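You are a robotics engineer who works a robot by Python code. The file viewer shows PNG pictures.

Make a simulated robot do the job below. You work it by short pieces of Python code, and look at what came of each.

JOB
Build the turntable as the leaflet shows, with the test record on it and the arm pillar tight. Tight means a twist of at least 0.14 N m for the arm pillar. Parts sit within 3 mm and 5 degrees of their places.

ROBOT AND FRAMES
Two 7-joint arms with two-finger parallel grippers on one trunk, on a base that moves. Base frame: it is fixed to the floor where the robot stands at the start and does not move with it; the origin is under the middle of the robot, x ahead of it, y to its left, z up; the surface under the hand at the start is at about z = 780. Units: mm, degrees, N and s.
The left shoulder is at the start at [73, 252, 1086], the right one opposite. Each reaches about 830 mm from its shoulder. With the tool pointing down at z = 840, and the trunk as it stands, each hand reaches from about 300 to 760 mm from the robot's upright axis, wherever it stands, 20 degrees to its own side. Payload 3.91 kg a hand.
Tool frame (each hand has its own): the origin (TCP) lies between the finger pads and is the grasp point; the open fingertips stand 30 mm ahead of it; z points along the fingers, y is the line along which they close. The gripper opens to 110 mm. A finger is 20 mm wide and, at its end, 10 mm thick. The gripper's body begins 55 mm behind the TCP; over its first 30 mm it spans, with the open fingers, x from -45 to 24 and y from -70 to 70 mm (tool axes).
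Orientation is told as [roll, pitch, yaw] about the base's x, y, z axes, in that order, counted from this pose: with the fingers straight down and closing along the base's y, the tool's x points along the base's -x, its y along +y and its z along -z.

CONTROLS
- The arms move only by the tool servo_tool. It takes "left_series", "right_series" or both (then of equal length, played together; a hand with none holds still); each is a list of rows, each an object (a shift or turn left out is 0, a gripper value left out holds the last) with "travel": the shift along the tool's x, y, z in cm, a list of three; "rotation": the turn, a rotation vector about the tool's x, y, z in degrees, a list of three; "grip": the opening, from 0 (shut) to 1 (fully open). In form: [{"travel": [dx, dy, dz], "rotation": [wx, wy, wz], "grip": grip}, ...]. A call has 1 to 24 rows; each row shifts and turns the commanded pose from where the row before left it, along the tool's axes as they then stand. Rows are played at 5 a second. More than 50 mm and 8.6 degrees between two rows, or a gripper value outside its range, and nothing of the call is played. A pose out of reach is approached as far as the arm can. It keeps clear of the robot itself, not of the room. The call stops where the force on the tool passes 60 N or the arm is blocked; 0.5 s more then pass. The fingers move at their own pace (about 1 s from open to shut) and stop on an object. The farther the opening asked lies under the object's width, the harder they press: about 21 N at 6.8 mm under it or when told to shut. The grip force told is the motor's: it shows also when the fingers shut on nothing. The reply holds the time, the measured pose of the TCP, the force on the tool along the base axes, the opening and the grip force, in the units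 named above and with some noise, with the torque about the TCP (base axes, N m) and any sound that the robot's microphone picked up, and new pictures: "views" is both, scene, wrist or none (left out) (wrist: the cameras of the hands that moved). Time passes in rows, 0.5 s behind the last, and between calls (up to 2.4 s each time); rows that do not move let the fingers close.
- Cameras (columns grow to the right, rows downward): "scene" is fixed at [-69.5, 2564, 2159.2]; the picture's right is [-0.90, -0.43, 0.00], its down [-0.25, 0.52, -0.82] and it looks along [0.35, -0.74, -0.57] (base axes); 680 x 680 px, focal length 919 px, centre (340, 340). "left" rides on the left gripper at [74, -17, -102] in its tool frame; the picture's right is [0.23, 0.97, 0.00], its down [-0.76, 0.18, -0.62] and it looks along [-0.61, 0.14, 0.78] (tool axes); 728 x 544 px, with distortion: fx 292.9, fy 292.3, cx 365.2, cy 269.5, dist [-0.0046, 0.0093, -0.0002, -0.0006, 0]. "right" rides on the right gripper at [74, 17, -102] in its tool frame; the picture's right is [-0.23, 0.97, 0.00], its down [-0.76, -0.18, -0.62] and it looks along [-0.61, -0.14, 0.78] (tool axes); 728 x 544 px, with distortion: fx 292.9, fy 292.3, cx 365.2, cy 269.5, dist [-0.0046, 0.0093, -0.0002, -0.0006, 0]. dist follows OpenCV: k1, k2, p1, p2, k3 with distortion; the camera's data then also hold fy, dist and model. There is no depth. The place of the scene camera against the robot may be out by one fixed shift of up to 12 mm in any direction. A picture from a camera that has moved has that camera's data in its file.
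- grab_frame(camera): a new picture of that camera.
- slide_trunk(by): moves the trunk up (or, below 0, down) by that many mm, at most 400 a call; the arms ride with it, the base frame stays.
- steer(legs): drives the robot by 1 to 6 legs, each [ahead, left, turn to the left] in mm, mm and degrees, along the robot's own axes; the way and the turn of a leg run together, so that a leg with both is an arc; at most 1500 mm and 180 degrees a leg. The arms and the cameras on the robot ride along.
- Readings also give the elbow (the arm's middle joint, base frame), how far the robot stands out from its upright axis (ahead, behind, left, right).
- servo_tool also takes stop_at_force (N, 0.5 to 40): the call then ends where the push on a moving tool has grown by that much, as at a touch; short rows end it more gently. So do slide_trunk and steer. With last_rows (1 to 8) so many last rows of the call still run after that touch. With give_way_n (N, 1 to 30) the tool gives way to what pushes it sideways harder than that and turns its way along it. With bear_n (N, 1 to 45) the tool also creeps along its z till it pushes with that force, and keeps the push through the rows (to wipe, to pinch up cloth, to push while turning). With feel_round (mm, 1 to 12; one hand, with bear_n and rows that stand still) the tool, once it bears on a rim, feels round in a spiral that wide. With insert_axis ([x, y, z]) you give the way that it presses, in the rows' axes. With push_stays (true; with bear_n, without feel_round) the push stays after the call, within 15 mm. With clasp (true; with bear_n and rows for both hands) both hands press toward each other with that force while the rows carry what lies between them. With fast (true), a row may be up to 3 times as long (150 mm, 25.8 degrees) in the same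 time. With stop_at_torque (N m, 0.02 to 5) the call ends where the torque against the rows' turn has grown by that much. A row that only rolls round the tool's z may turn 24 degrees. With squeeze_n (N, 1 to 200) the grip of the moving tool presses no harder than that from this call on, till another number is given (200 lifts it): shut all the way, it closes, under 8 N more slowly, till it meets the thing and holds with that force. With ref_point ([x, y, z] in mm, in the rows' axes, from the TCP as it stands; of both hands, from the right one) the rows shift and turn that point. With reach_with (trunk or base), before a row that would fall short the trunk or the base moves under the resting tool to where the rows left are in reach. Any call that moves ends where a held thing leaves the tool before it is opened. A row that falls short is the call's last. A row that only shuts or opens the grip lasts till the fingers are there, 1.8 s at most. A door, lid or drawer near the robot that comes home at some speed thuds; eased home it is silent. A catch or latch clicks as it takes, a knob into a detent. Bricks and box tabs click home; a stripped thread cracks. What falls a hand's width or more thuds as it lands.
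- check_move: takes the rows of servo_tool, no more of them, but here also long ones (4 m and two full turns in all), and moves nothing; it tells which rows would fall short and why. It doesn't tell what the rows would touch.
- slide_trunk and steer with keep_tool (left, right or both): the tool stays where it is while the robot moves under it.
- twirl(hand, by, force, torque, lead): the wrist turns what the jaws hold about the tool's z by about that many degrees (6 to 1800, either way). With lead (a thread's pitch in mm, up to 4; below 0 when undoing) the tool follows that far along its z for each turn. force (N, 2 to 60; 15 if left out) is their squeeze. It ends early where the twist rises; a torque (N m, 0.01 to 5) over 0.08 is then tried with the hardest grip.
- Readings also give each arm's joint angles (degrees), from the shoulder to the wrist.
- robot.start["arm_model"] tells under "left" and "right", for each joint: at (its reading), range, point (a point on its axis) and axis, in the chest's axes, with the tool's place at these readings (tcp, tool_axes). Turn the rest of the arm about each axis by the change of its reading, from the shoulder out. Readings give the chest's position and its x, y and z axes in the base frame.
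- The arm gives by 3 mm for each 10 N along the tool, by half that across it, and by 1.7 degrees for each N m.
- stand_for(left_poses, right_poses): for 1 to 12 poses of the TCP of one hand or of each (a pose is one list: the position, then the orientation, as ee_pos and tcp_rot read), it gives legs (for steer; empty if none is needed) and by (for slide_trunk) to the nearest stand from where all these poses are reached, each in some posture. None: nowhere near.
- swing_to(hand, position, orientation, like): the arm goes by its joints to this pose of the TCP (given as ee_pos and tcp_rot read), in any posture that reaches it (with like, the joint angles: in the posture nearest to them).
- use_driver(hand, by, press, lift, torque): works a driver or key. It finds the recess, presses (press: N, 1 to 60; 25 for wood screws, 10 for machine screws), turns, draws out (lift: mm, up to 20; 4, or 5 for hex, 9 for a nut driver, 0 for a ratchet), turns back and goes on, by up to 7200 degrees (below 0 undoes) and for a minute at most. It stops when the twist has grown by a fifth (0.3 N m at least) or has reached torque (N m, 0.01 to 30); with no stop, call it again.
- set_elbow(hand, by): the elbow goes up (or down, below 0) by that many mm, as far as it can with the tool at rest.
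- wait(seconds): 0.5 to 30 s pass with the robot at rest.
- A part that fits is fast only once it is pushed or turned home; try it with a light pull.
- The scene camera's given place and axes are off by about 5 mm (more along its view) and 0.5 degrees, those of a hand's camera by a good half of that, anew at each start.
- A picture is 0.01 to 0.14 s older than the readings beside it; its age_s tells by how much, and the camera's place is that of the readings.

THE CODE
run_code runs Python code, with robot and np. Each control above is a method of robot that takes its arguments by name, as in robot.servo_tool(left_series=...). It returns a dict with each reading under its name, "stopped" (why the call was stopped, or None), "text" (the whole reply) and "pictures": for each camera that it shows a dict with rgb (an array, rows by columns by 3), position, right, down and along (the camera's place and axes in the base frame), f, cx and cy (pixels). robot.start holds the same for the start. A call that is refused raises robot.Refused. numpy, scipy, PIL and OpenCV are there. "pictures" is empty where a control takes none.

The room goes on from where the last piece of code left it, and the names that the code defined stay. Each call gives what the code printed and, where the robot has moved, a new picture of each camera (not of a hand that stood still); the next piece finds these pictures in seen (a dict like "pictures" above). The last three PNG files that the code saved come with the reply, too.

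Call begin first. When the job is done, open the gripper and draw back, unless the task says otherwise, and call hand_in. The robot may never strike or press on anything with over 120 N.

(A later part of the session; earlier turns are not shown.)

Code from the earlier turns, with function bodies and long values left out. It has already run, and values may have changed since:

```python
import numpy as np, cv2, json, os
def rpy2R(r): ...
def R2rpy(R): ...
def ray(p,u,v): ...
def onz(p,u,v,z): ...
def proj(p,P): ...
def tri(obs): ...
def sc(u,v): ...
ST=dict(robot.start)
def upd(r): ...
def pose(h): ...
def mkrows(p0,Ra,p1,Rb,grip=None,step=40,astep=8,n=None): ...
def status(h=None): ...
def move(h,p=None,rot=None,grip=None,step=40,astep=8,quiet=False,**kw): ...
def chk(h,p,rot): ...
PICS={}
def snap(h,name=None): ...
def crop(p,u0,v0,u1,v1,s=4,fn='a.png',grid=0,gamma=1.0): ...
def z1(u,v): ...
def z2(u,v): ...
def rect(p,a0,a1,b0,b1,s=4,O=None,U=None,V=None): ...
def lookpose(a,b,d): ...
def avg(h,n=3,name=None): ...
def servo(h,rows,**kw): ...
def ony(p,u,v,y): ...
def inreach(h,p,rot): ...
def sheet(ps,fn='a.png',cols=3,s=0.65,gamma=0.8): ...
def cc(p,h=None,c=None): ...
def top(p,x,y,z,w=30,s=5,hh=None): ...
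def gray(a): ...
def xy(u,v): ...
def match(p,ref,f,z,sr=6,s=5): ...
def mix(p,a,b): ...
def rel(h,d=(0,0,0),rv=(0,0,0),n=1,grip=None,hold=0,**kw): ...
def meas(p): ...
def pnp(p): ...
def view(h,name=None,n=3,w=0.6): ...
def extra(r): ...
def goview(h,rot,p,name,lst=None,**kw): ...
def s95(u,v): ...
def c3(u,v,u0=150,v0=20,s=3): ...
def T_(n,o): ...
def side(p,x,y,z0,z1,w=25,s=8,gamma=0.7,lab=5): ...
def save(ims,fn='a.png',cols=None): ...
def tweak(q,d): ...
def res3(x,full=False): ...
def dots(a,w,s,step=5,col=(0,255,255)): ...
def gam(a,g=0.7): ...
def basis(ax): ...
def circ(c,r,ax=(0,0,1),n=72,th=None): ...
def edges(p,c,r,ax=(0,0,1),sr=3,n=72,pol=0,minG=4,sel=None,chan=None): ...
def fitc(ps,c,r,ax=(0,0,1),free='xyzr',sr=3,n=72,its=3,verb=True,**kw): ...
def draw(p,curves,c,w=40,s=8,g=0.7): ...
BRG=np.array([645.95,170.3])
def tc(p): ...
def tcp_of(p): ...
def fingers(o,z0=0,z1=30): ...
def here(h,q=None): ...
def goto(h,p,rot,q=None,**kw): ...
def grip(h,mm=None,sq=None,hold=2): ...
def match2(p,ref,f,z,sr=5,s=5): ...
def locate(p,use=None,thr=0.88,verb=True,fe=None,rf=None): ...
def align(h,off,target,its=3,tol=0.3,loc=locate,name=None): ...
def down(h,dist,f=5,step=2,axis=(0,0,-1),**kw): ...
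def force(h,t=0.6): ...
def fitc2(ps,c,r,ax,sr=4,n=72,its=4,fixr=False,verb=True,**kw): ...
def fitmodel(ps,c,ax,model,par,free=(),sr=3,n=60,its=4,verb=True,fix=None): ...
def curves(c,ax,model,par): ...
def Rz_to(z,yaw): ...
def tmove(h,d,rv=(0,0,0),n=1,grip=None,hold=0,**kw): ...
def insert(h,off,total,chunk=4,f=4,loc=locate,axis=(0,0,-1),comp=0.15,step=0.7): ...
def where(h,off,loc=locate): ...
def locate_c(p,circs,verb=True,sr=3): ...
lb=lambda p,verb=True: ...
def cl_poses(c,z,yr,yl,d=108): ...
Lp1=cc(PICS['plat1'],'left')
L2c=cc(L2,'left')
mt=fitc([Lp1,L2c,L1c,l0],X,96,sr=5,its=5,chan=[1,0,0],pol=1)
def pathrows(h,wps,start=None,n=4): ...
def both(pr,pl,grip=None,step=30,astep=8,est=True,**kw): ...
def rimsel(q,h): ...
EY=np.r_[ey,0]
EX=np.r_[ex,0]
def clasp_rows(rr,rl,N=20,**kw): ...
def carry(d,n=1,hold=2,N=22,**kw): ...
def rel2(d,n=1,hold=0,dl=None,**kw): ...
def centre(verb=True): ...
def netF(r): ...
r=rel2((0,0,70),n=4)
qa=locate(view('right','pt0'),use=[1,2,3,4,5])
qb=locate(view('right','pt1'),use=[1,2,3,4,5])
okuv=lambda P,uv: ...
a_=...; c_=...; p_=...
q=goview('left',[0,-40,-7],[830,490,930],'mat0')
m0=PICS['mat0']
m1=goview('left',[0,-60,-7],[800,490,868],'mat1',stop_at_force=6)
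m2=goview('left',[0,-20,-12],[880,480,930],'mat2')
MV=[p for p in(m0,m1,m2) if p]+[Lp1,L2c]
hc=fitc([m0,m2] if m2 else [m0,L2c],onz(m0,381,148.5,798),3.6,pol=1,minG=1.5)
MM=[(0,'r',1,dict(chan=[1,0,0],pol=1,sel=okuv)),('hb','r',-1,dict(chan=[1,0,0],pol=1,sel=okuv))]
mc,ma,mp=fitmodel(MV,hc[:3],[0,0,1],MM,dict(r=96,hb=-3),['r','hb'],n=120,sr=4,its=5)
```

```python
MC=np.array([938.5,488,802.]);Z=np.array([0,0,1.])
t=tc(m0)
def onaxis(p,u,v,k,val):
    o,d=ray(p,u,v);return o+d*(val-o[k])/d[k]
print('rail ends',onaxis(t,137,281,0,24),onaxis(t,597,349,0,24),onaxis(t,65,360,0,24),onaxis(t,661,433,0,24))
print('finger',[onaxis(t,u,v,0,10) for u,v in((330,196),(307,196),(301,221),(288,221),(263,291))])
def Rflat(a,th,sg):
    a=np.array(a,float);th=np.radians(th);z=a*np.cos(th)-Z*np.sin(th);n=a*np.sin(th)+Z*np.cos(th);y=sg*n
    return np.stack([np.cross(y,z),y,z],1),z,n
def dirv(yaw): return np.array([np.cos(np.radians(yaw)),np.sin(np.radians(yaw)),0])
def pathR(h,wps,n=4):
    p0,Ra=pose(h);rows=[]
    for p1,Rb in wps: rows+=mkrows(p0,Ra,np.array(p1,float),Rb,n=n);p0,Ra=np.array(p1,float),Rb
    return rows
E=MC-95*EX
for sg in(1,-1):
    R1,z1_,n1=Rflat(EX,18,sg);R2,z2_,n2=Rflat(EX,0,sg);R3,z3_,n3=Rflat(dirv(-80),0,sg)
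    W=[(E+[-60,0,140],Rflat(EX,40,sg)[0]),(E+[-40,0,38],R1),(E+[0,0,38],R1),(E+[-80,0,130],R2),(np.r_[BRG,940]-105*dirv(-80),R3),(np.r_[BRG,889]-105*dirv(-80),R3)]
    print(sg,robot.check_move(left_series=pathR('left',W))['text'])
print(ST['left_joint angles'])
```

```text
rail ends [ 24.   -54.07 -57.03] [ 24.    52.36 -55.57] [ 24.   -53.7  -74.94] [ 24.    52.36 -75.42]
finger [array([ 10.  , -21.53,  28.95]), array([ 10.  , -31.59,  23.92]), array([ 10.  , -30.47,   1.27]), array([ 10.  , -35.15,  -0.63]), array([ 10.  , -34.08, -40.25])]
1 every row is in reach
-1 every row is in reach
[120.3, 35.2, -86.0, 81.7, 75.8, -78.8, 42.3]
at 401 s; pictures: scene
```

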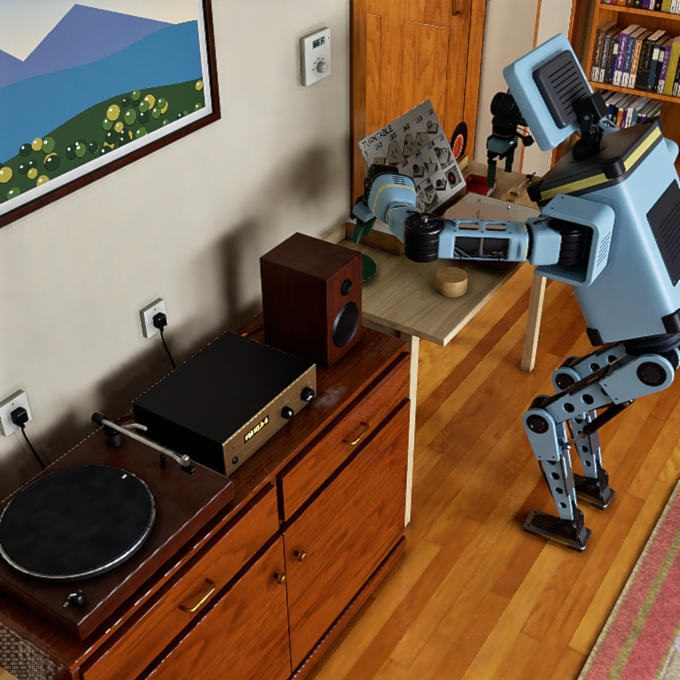

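```python
sg=-1
def Qpose(Q,a,th,w,sg):
    R,z,n=Rflat(a,th,sg);return np.array(Q)-30*z+(w/2)*n,R
move('left',E+[-60,0,160],[0,-45,-7],grip=36/110)
move('left',E+[-60,0,150],Rflat(EX,35,sg)[0]);print(ST['left_joint angles'],ST['left_elbow'])
Q0=np.r_[(E-15*EX)[:2],830]
goto('left',*Qpose(Q0,EX,20,36,sg),step=12,astep=3,stop_at_force=6);print(ST['left_joint angles'],ST['left_elbow'])
ql=view('left','mat3')
qr=goview('right',[0,-35,50],[600,250,1000],'obs0')
```

```text
left pos [784.1, 499.3, 961.8] rot [0.0, -45.1, -6.9] F [-1.1, 0.0, 1.1] T [0.02, 0.04, 0.0] open 36.6 gf 0.1 stop None t 402.7
left pos [784.9, 501.8, 952.1] rot [-54.9, 0.1, 83.1] F [-0.4, 0.6, 0.1] T [0.0, -0.01, 0.02] open 36.6 gf 0.1 stop None t 405.6
[97.7, 52.6, -69.1, 127.8, 28.9, -81.1, 161.0] [539.7, 811.1, 1011.7]
left pos [806.6, 504.0, 855.9] rot [-69.8, 0.1, 83.0] F [-0.3, -0.1, -0.8] T [0.01, 0.02, 0.01] open 36.6 gf 0.1 stop None t 410.4
[68.3, 47.9, -59.0, 120.0, -8.2, -64.9, 163.1] [488.4, 800.8, 908.9]
right pos [600.2, 250.0, 1001.2] rot [-0.2, -34.9, 50.2] F [-0.4, -0.3, 1.1] T [0.0, -0.02, 0.02] open 109.6 gf 0.1 stop None t 413.3
[488.8, -132.6, 1091.2]
at 414 s; pictures: scene, right, left
```

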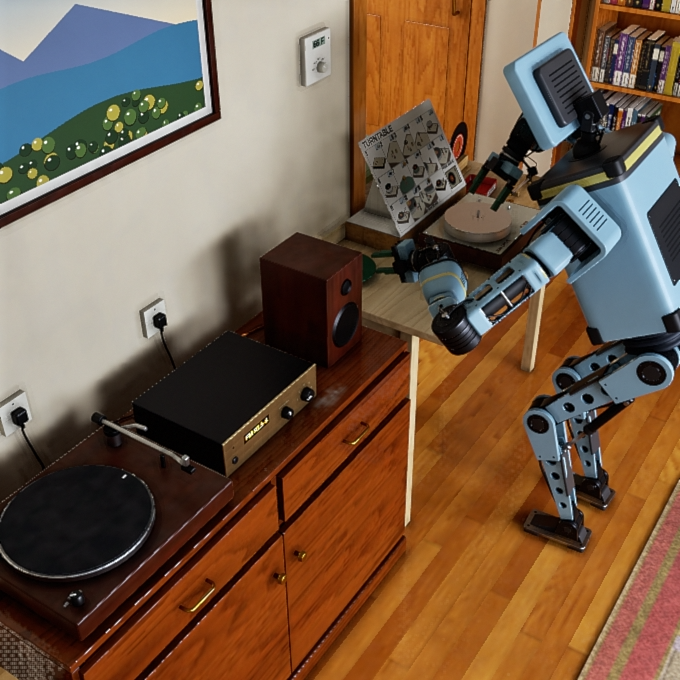

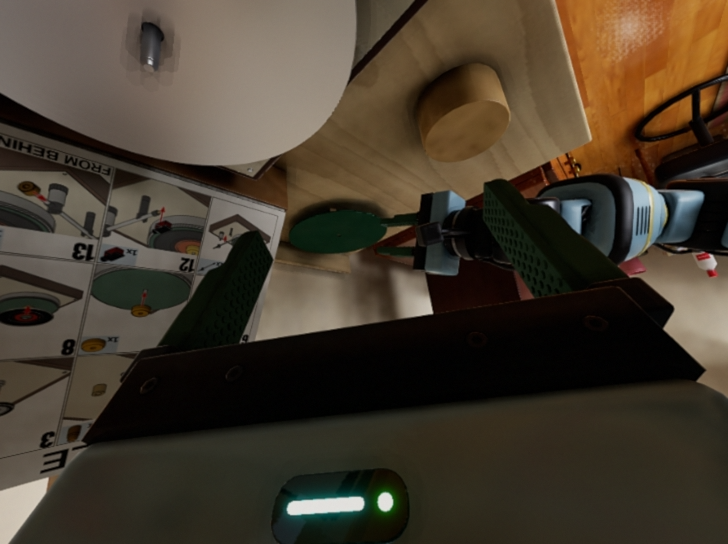

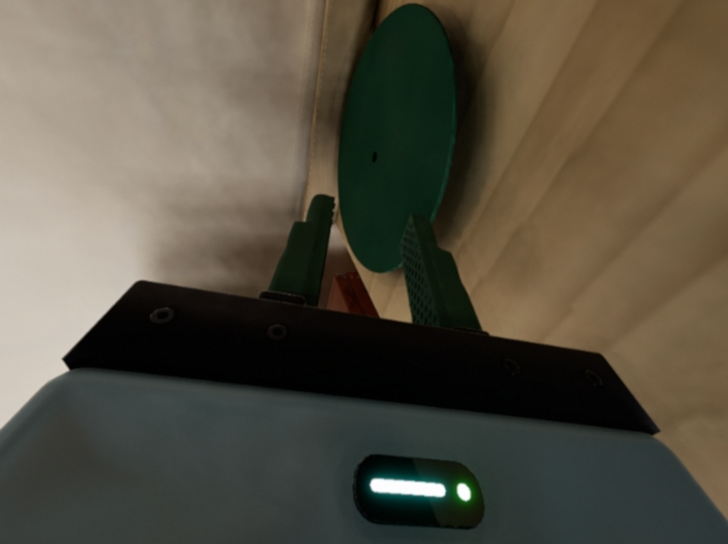

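```python
P,R=tcp_of(ql)
box=lambda xs,ys,zs:np.array([P+R@np.array([x,y,z]) for x in xs for y in ys for z in zs])
cv=[np.vstack([box([24],[-53,53],np.linspace(-55,-100,10)),box([24],np.linspace(-53,53,12),[-55,-100])]),box([0],[0],np.linspace(30,-190,23))]
save([draw(qr,cv,(470,230),110,6)])
move('left',E+[-60,0,150],Rflat(EX,35,-1)[0])
move('left',E+[-60,0,160],[0,-50,-7]);sg=1
move('left',E+[-60,0,150],Rflat(EX,35,sg)[0]);print(ST['left_joint angles'],ST['left_elbow'])
goto('left',*Qpose(Q0,EX,20,36,sg),step=12,astep=3,stop_at_force=6);print(ST['left_joint angles'],ST['left_elbow'])
ql=view('left','mat3')
```

```text
left pos [785.0, 500.6, 953.4] rot [-55.0, 0.1, 82.9] F [0.1, -0.1, -0.7] T [-0.01, 0.03, -0.02] open 36.6 gf 0.0 stop None t 415.0
left pos [784.6, 497.3, 961.8] rot [0.7, -50.0, -7.4] F [0.7, -0.2, 0.3] T [0.03, 0.0, -0.02] open 36.6 gf 0.1 stop None t 417.8
left pos [784.0, 500.6, 952.1] rot [55.0, -0.3, -97.3] F [-0.5, -0.2, 0.4] T [-0.01, 0.04, 0.02] open 36.6 gf 0.2 stop None t 420.5
[114.3, 54.7, -88.1, 127.9, 31.5, -75.6, -9.7] [546.5, 819.8, 1068.0]
left pos [807.6, 504.0, 856.4] rot [70.1, 0.3, -97.1] F [-0.8, -0.1, -0.7] T [0.01, 0.02, -0.03] open 36.6 gf 0.2 stop None t 425.4
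[97.7, 52.5, -94.7, 119.7, -7.4, -67.4, 5.4] [537.8, 808.0, 997.9]
at 426 s; pictures: scene, left, a.png
```

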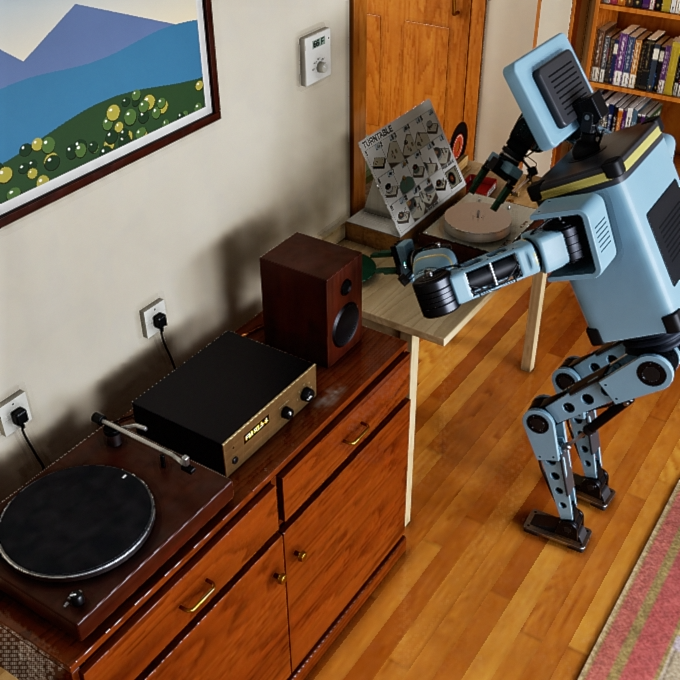

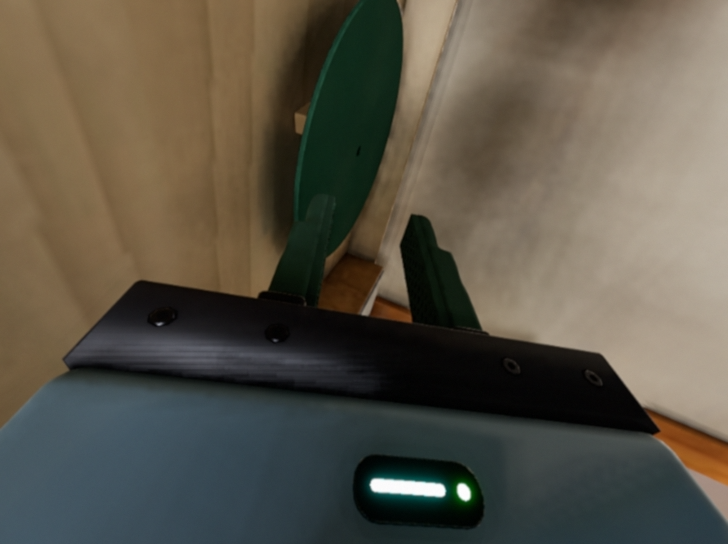

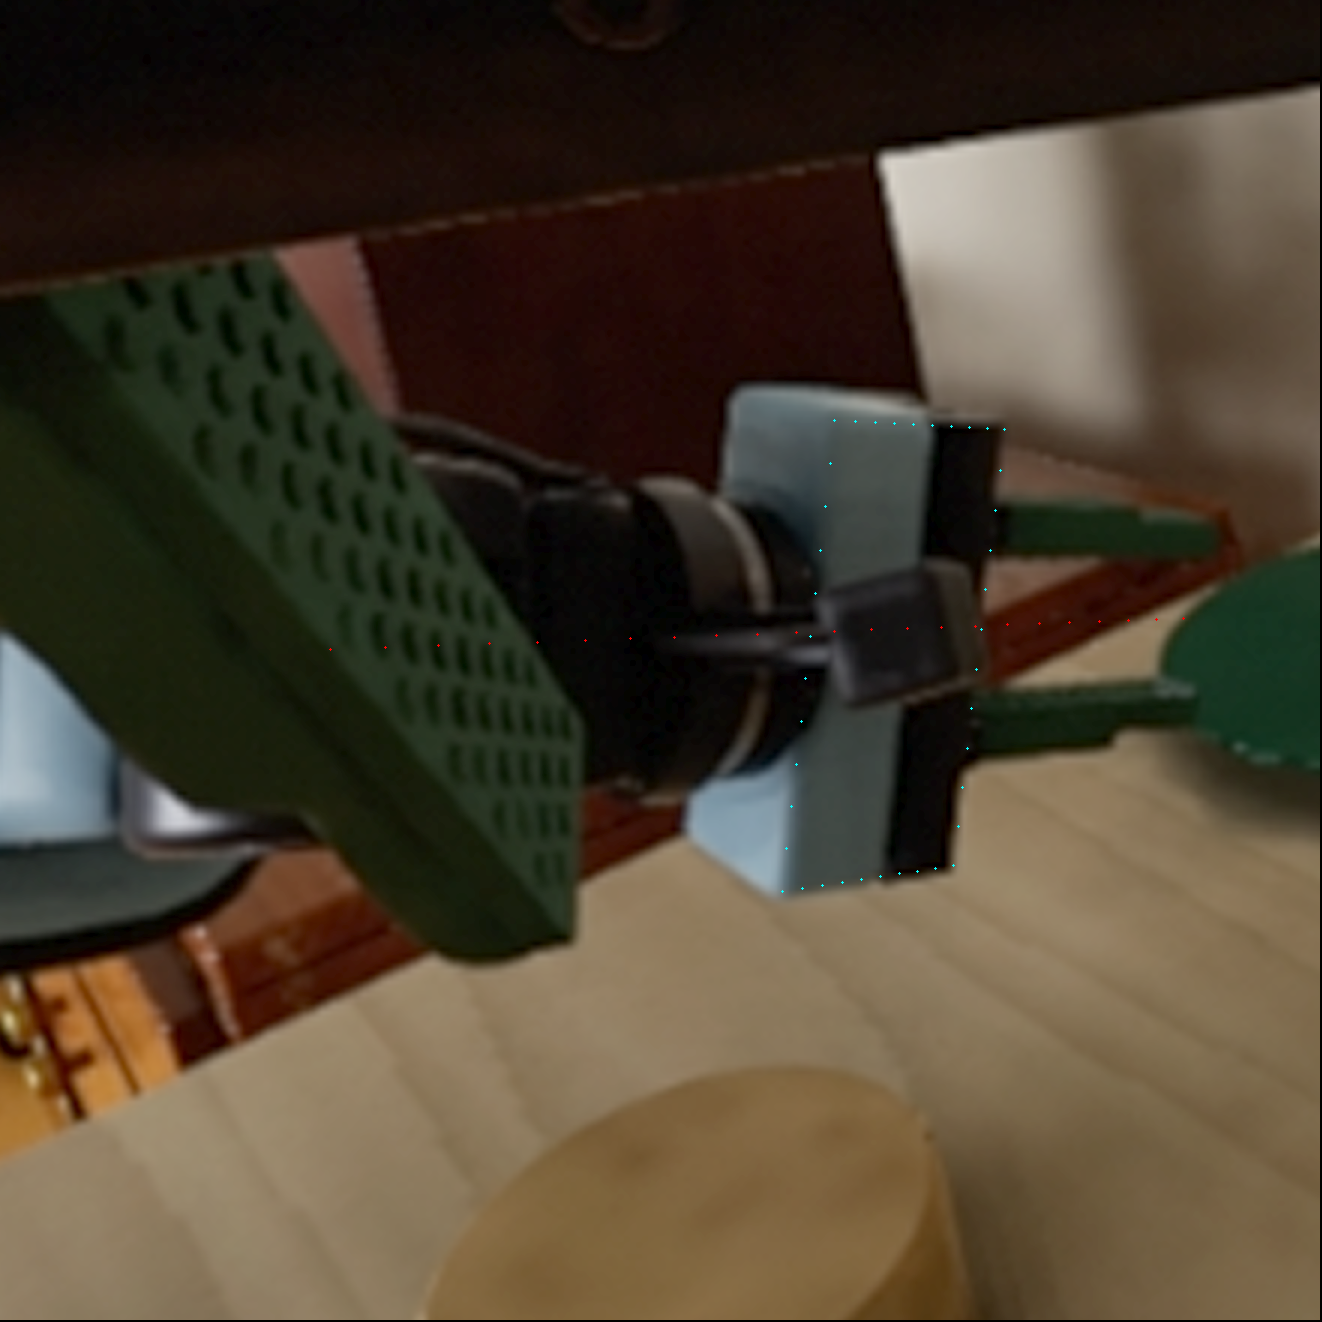

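```python
def Qof(q,w,sg=1):
    P,R=tcp_of(q);return P+R@np.array([0,-sg*w/2,30])
Q1=np.r_[(E-10*EX)[:2],793.5]
goto('left',*Qpose(Q1,EX,20,36.6,sg),ql,step=2.5,stop_at_force=4)
ql=view('left','mat4');print(Qof(ql,36.6),ST['left_elbow'])
mc2,ma2,_=fitmodel([ql],mc,[0,0,1],[(0,'r',0,dict(sel=lambda P,uv:uv[1]<185))],dict(r=95),[],n=120,fix=lambda c,a:[a[0]*500,a[1]*500])
P,R=tcp_of(ql);fing=np.array([P+R@a for a in fingers(36.6)])
save([draw(ql,[circ(MC,95,n=120),fing],(350,170),110,5)])
```

```text
left pos [812.8, 503.5, 821.8] rot [69.8, 0.0, -96.5] F [0.5, -0.2, -1.2] T [0.0, 0.02, -0.01] open 36.6 gf 0.2 stop None t 429.5
[834.46 501.33 793.82] [538.5, 800.2, 981.6]
c [942.37 488.13 799.61] axis [0.0, -0.003, 1.0] tilt 0.2 {'r': 95.0} n 63 med 0.09
at 430 s; pictures: scene, left, a.png
```

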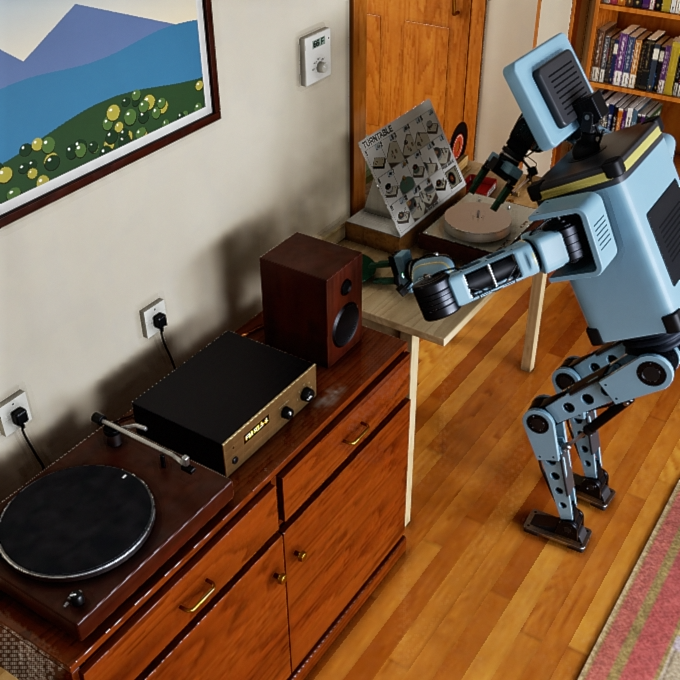

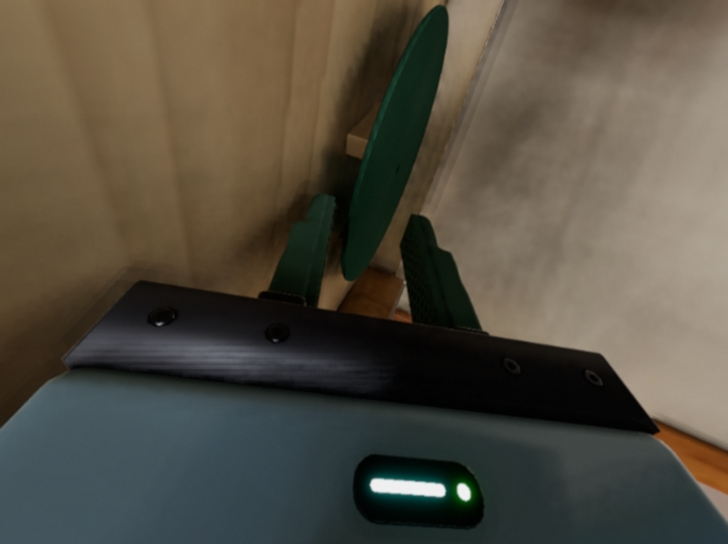

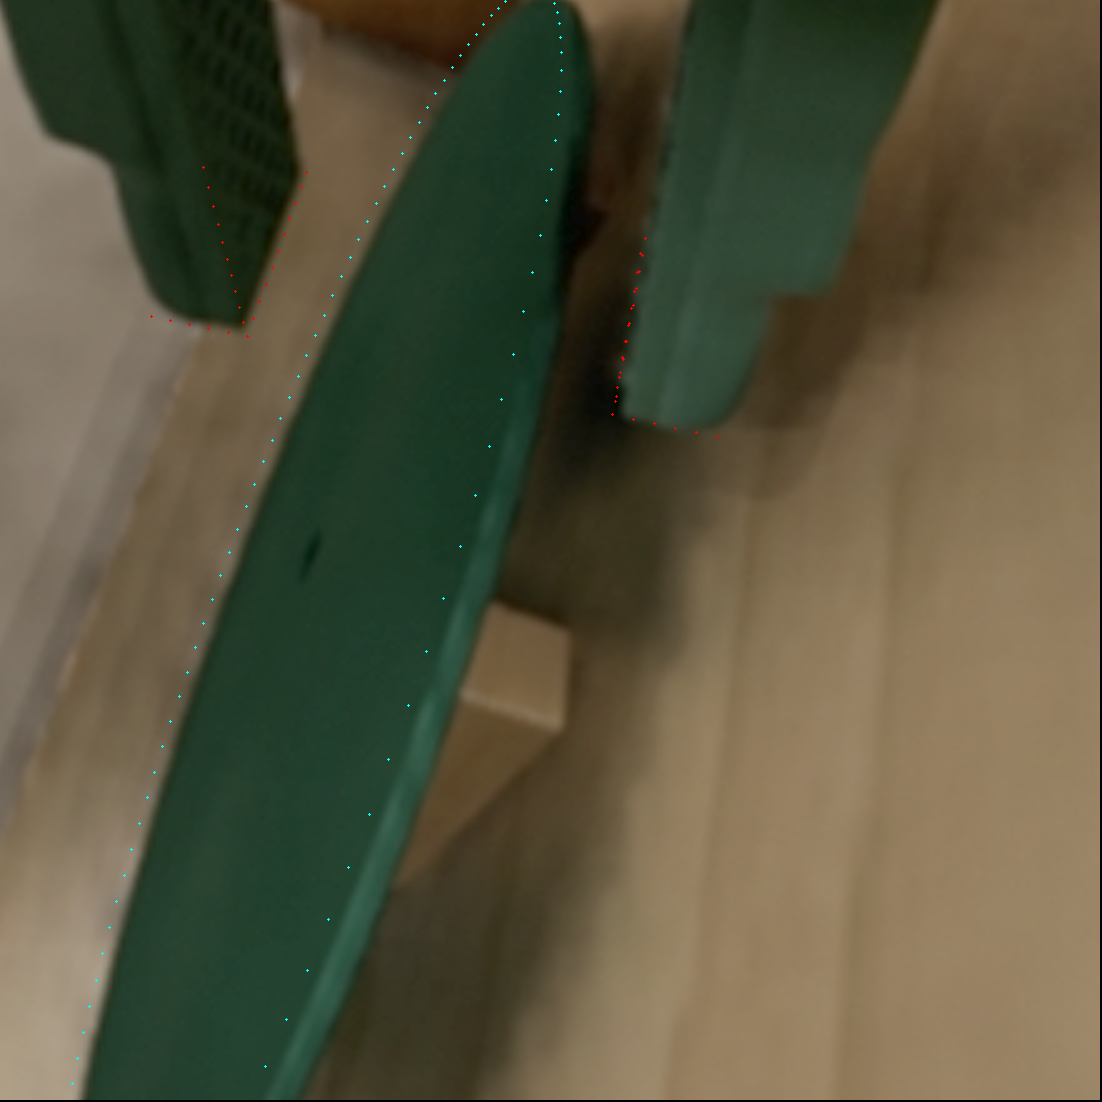

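```python
MC=np.array([941,488,800.3]);E=MC-95*EX
goto('left',*Qpose(np.r_[(E-10*EX)[:2],803],EX,15,50,1),ql,step=4,astep=2,stop_at_force=4)
grip('left',50)
goto('left',*Qpose(np.r_[(E-8*EX)[:2],792.5],EX,15,50.5,1),step=1.5,astep=2,stop_at_force=3)
ql=view('left','mat5');print(Qof(ql,50.5))
rel('left',EX*26,n=13,stop_at_force=3);status('left')
ql=view('left','mat6');print(Qof(ql,50.5),(Qof(ql,50.5)-E)@EX)
P,R=tcp_of(ql);fing=np.array([P+R@a for a in fingers(50.5)])
save([draw(ql,[circ(MC,95,n=120),fing],(350,170),130,4)])
```

```text
left pos [814.5, 504.9, 836.4] rot [75.2, -0.3, -97.0] F [0.8, -0.1, -0.1] T [0.0, 0.0, 0.0] open 36.6 gf 0.0 stop None t 431.4
left pos [814.5, 505.0, 836.4] rot [75.2, -0.3, -97.0] F [-0.1, 0.4, 0.4] T [0.0, 0.01, 0.06] open 50.6 gf 0.1 stop None t 432.3
left pos [816.1, 502.8, 823.8] rot [74.9, 0.3, -96.9] F [0.2, -0.1, 0.3] T [0.0, -0.02, -0.02] open 50.6 gf 0.1 stop None t 434.8
[838.17 500.34 791.78]
left pos [843.3, 499.1, 824.2] rot [74.9, 0.2, -96.9] F [-0.1, -0.3, 0.5] T [-0.01, -0.01, -0.01] open 50.6 gf 0.0 stop None t 438.4
[864.78 496.55 791.69] 18.30716877554046
at 439 s; pictures: scene, left, a.png
```

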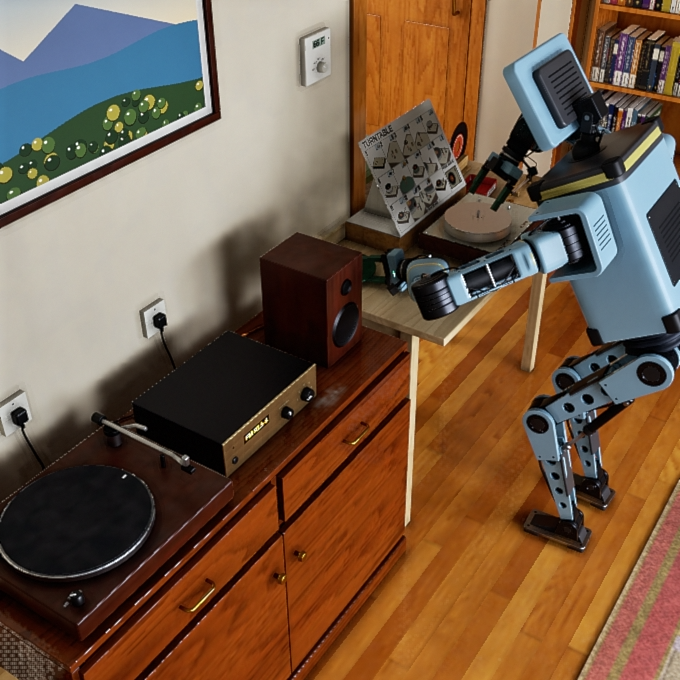

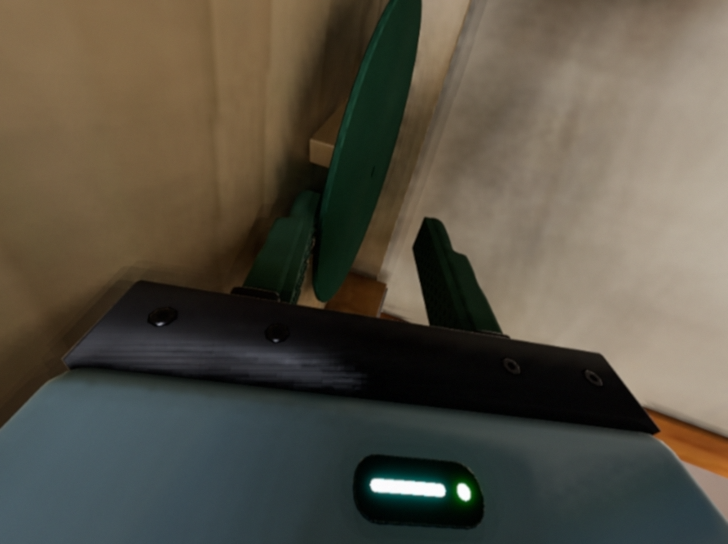

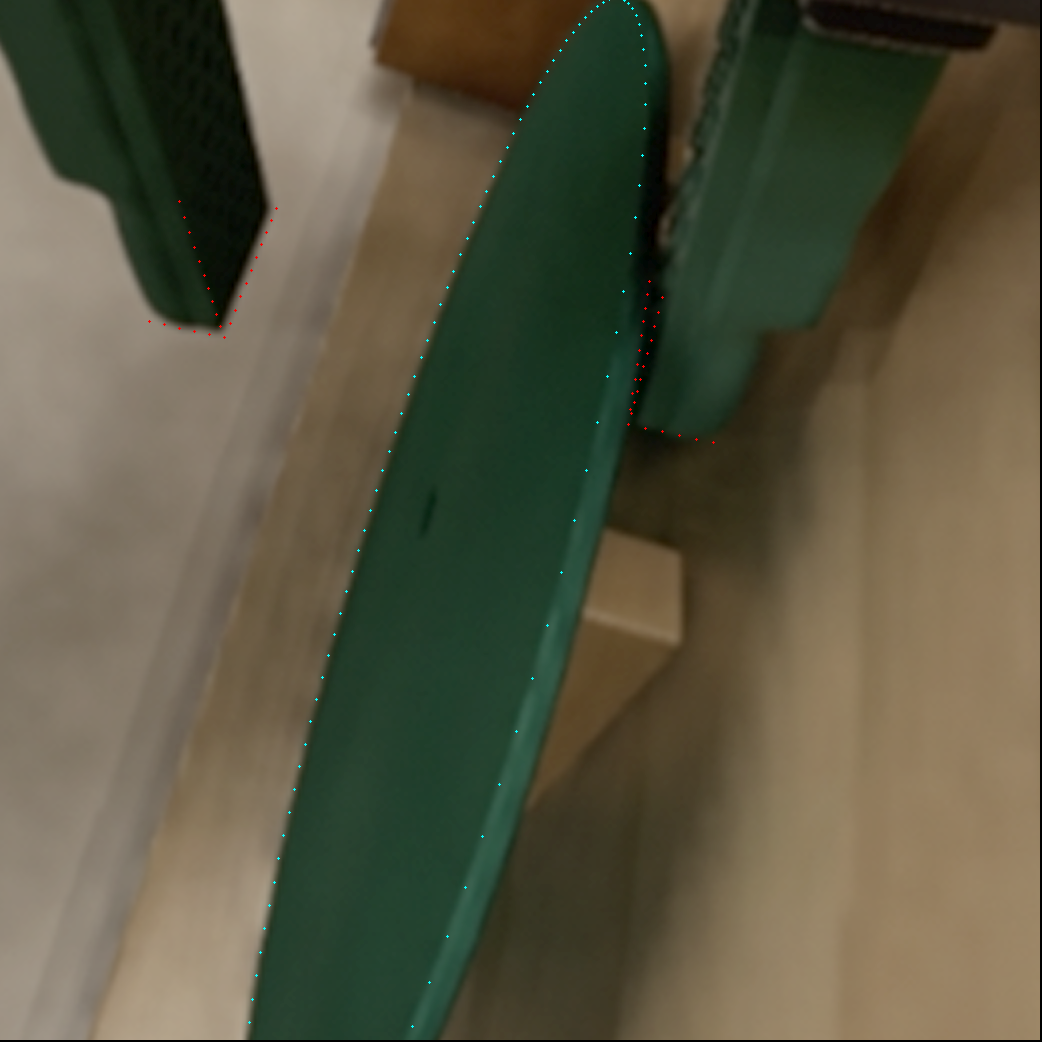

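```python
Q2=np.r_[(E+22*EX)[:2],822.3]
goto('left',*Qpose(Q2,EX,11,50.5,1),ql,step=2,astep=2,stop_at_force=5)
ql=view('left','mat7');print(Qof(ql,50.5))
im1=draw(ql,[],(350,170),130,2)
w=50.5
for w2 in (44,38,32,26,20,14,8):
    tmove('left',(0,-(w-w2)/2,0),n=1,grip=w2,hold=1);w=w2
status('left');ql=view('left','mat8');print(Qof(ql,ST['left_opening']))
save([im1,draw(ql,[],(350,170),130,4)])
```

```text
left pos [844.2, 501.4, 852.0] rot [79.2, 0.1, -97.0] F [-0.2, 0.3, -0.7] T [-0.01, -0.02, -0.02] open 50.6 gf 0.5 stop None t 442.5
[868.31 498.47 820.87]
left pos [841.2, 502.6, 831.5] rot [79.1, 0.0, -97.0] F [0.6, 0.4, -0.5] T [-0.03, 0.01, 0.0] open 7.9 gf 0.2 stop None t 446.6
[869.12 499.18 821.93]
at 447 s; pictures: scene, left, a.png
```

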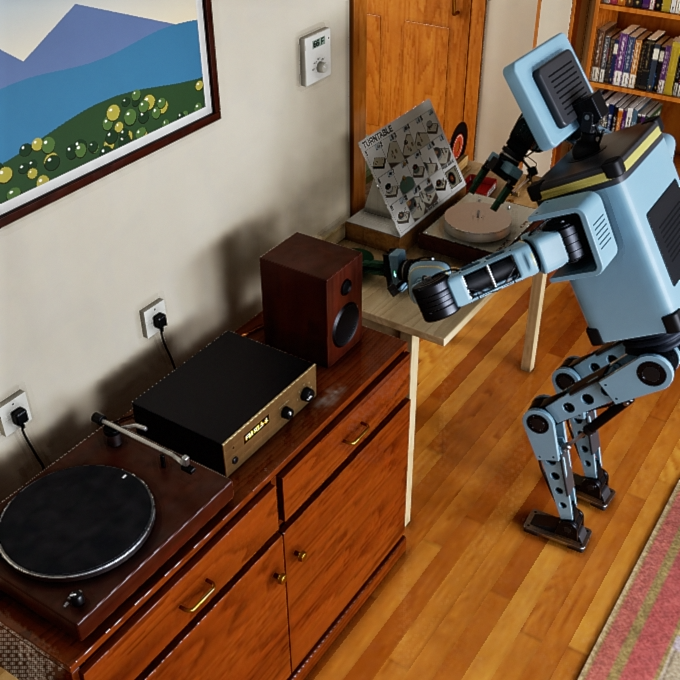

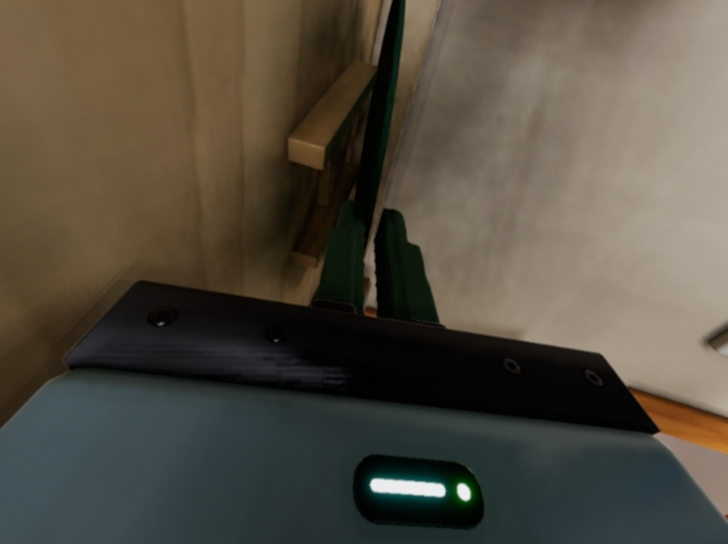

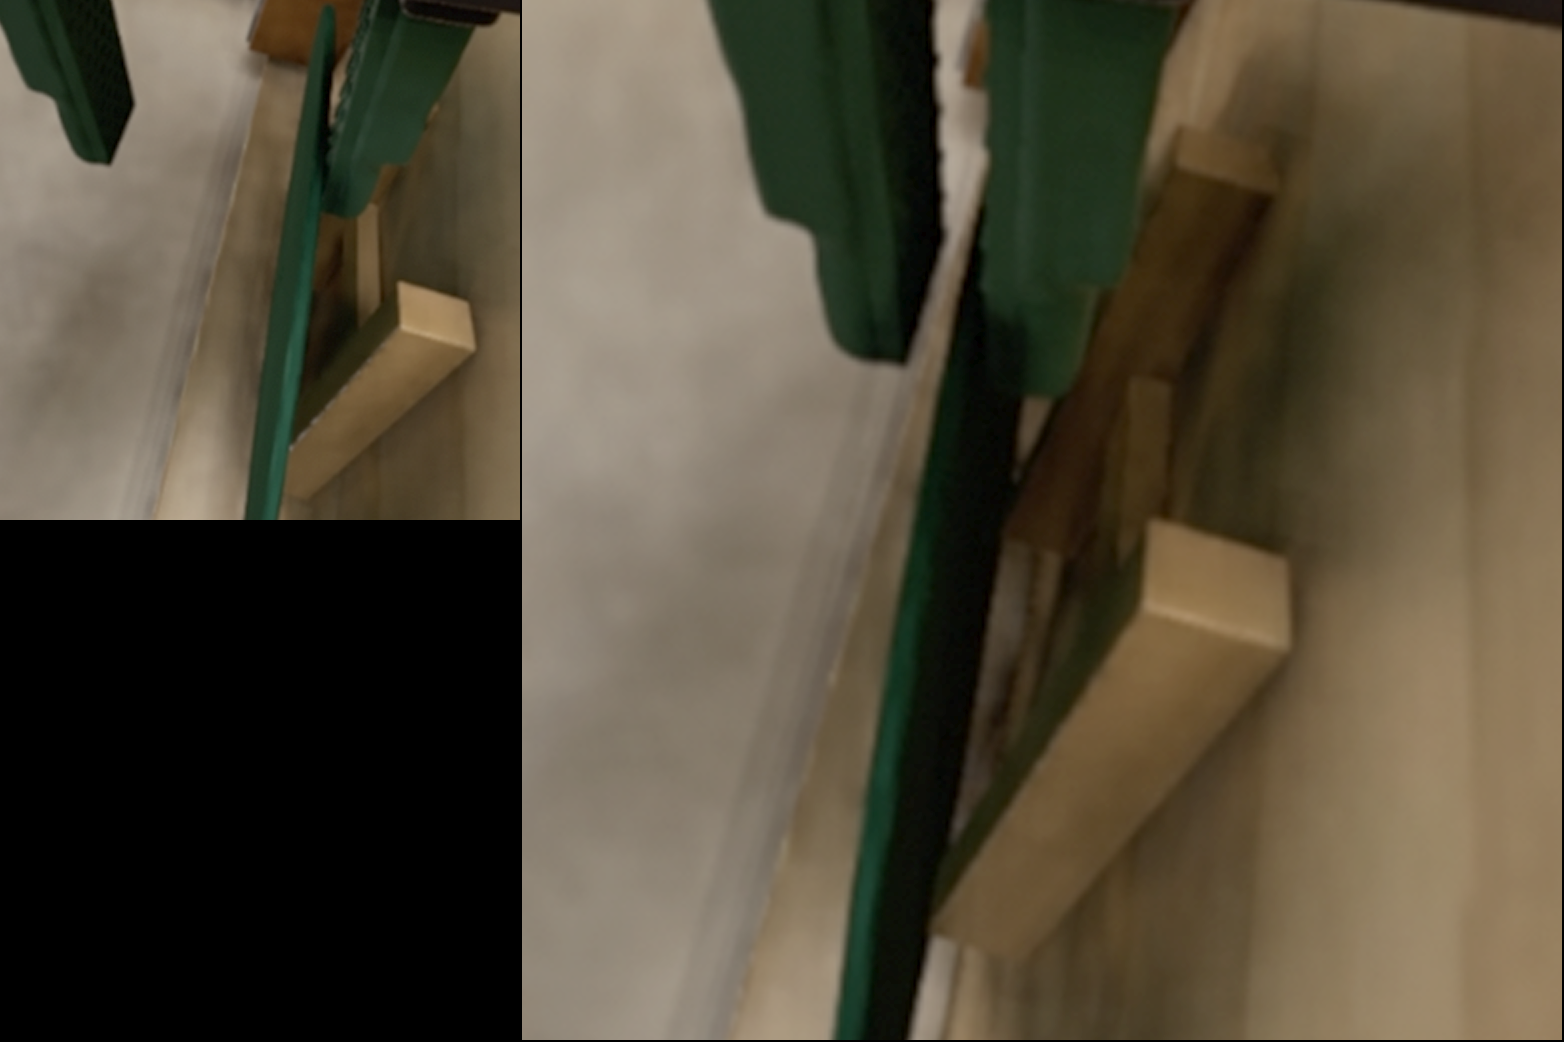

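```python
grip('left',0,200)
rel('left',(0,0,20),n=8,stop_at_force=6);status('left');print(force('left',1))
P,R=here('left')
goto('left',P+[-10,0,70],Rflat(EX,0,1)[0],step=8,astep=2)
ql=view('left','mat9');print(force('left',1),ST['left_elbow'])
```

```text
left pos [841.3, 502.3, 831.7] rot [79.1, 0.0, -97.1] F [0.4, -0.1, 0.1] T [0.01, -0.03, 0.06] open 2.5 gf 20.9 stop None t 448.2
left pos [839.5, 501.7, 851.6] rot [78.9, 0.1, -97.2] F [0.4, 0.2, -0.1] T [-0.02, 0.08, 0.0] open 2.5 gf 20.6 stop None t 450.1
(array([-0.24,  0.08, -1.12]), array([0.01, 0.09, 0.01]))
left pos [830.8, 502.5, 922.0] rot [90.2, 0.2, -97.0] F [0.3, 0.7, -1.3] T [0.03, 0.1, 0.02] open 2.5 gf 20.5 stop None t 454.4
(array([-0.06,  0.28, -0.89]), array([0.03, 0.1 , 0.01])) [539.3, 807.6, 993.8]
at 456 s; pictures: scene, left
```

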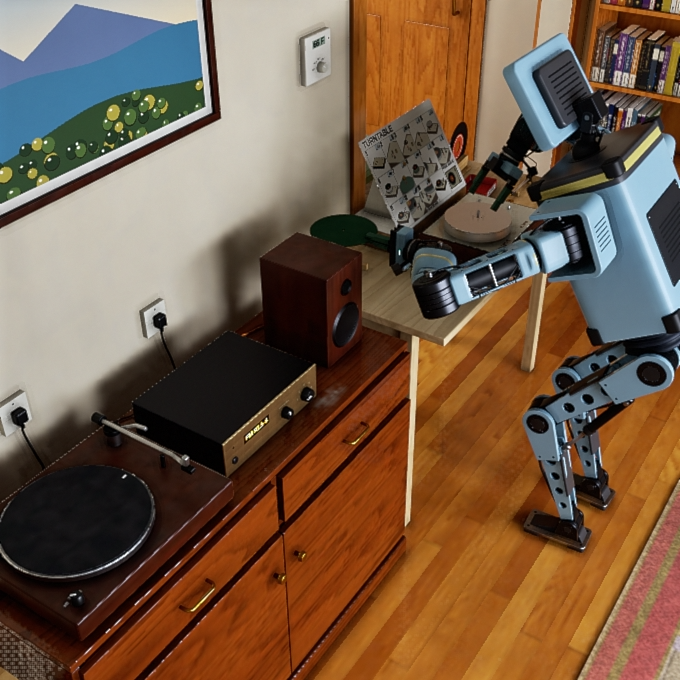

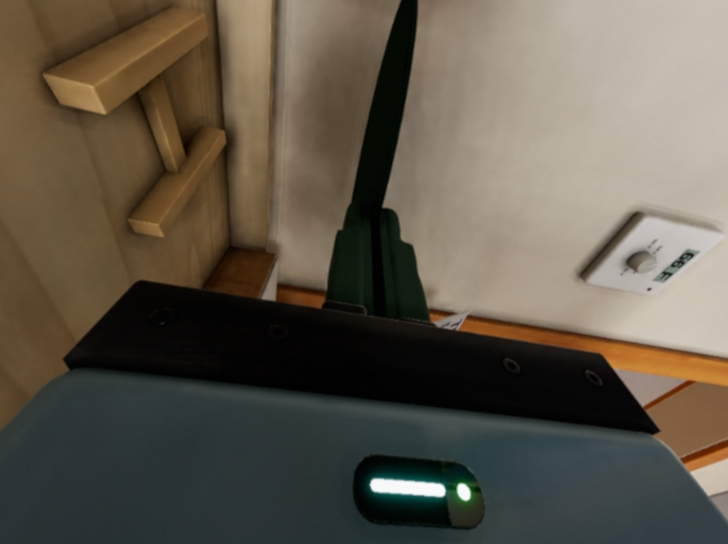

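```python
move('right',[595,140,1000],[0,0,-7])
qs=locate(view('right','obs1'),use=[1,2,3,4,5])
def flatpose(c,yaw,sg=1,L=106,th=0):
    R,z,n=Rflat(dirv(yaw),th,sg);return np.array(c,float)-L*z,R
W=[flatpose([880,480,935],-30),flatpose([770,420,935],-60),flatpose([*BRG,930],-80)]
print(robot.check_move(left_series=pathR('left',W))['text'])
for p_,R_ in W:
    r=move('left',p_,R_,step=15,astep=3);print(ST['left_elbow'])
    if r['stopped']:break
q=locate(view('right','obs2'),use=[1,2,3,4,5]);ql=view('left','mat10')
save([draw(qs,[circ([*BRG,899.7],2,n=8),circ([*BRG,877.7],3.5,n=12)],[*BRG,890],30,8),draw(q,[circ([*BRG,931.3],95,n=120),circ([*BRG,931.3],3.7,n=12)],[*BRG,931],160,2)])
```

```text
right pos [596.5, 141.2, 999.5] rot [0.2, 0.2, -7.2] F [-0.5, -0.2, 0.0] T [0.02, -0.01, -0.01] open 109.6 gf 0.1 stop None t 458.2
locate [4, 5] [ 0.17 -0.44  0.13 -0.04 -0.01  0.  ] res px 0.0
every row is in reach
left pos [786.0, 533.7, 936.7] rot [89.9, -0.1, -119.7] F [0.1, -0.3, -1.6] T [0.07, 0.07, 0.01] open 2.5 gf 20.8 stop None t 460.7
[465.6, 876.3, 1027.7]
left pos [718.0, 511.1, 933.6] rot [90.2, 0.1, -150.0] F [0.1, 0.6, -1.1] T [0.09, 0.05, -0.02] open 2.5 gf 20.9 stop None t 463.3
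[437.2, 894.0, 1046.7]
left pos [624.7, 274.8, 928.9] rot [89.8, -0.1, -170.4] F [-0.8, -0.3, -1.4] T [0.13, 0.0, 0.04] open 2.5 gf 21.4 stop None t 467.2
[498.3, 750.3, 872.7]
locate [4, 5] [ 0.17 -0.44  0.13 -0.04 -0.01  0.  ] res px 0.0
at 468 s; pictures: scene, right, left, a.png
```

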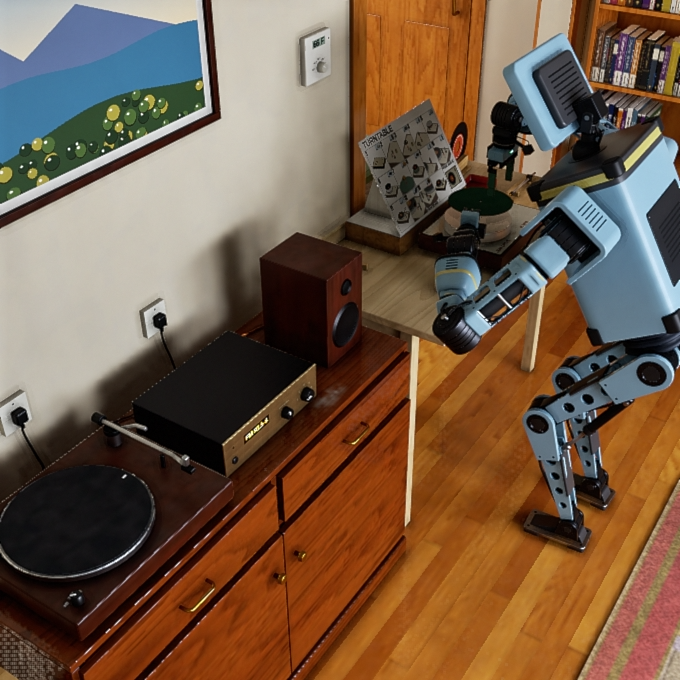

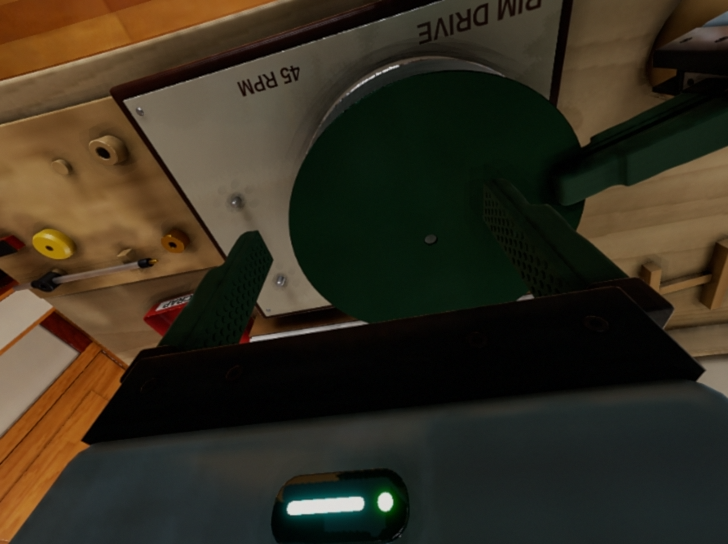

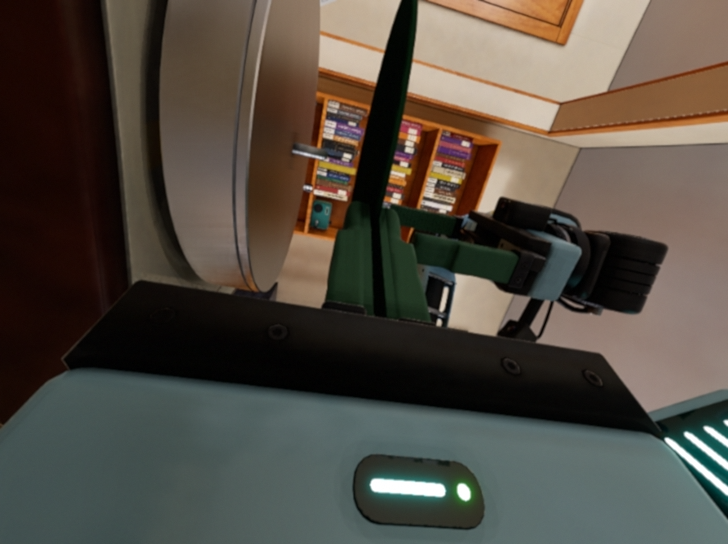

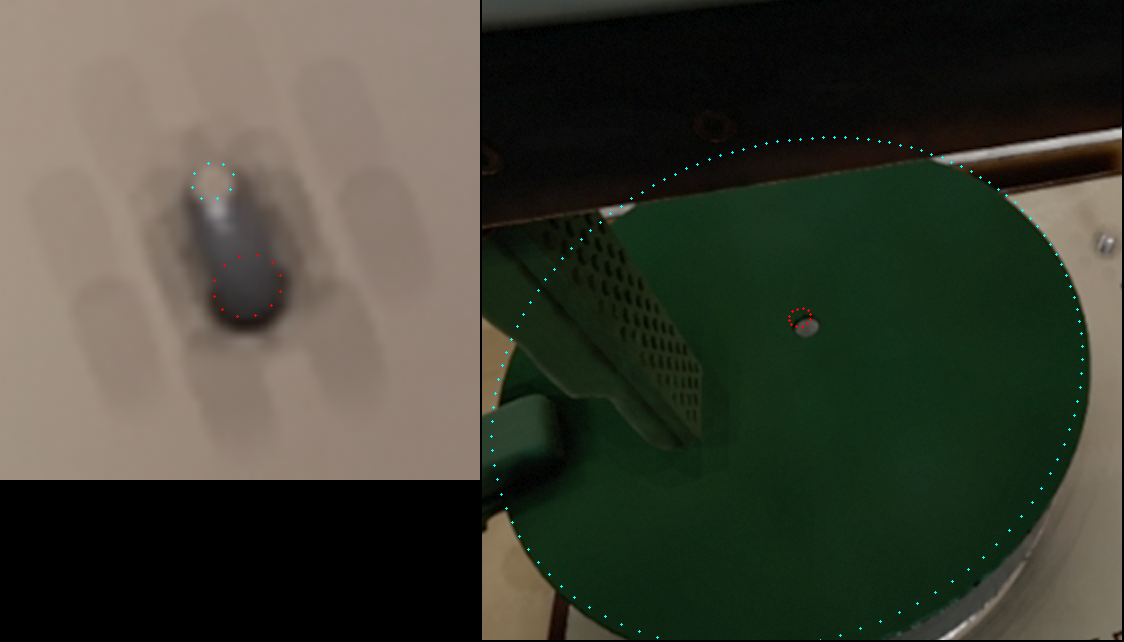

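```python
r=upd(robot.set_elbow(hand='left',by=180));extra(r);status('left');print(ST['left_elbow'],ST['left_joint angles'])
def matfit(c0):
    q=locate(view('right','obs3',n=2),use=[1,2,3,4,5],verb=False);ql=view('left','mat11',n=2,w=0)
    sel=lambda P,uv: (uv[1]<175 and uv[0]<560) or (275<uv[0]<465 and uv[1]<290)
    c,a,_=fitmodel([q],c0,[0,0,1],[(0,95,1,dict(sel=sel,chan=[1,0,0],pol=1)),(-2.7,95,-1,dict(sel=sel,chan=[1,0,0],pol=1))],{},n=120,sr=6,its=5)
    return q,ql,c,a
q,ql,c_,a_=matfit([644,169,930])
P,R=tcp_of(ql);print('tool frame',R.T@(c_-P),R.T@a_)
save([draw(q,[circ(c_,95,a_,n=120),circ(c_,3.7,a_,n=12)],c_,160,2),draw(q,[circ(c_,3.7,a_,n=12),circ(c_-2.7*a_,3.7,a_,n=12)],c_,20,12),draw(ql,[circ(c_-2.7*a_,95,a_,n=120),circ([*BRG,899.7],2,n=8)],(370,130),130,3)])
```

```text
>> left hand out of reach, approached as far as the arm can: row 1
left pos [624.8, 275.6, 930.7] rot [89.8, -0.1, -170.4] F [0.7, -0.1, -0.7] T [0.11, 0.0, 0.0] open 2.5 gf 20.6 stop None t 470.0
[536.5, 767.3, 926.4] [81.0, 42.0, -76.3, 123.7, -159.5, 5.3, 127.9]
c [642.01 168.99 934.27] axis [-0.019, -0.015, 1.0] tilt 1.4 {} n 46 med 0.08
tool frame [ -1.49   4.6  108.63] [-0.02  1.    0.01]
at 471 s; pictures: scene, a.png
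```

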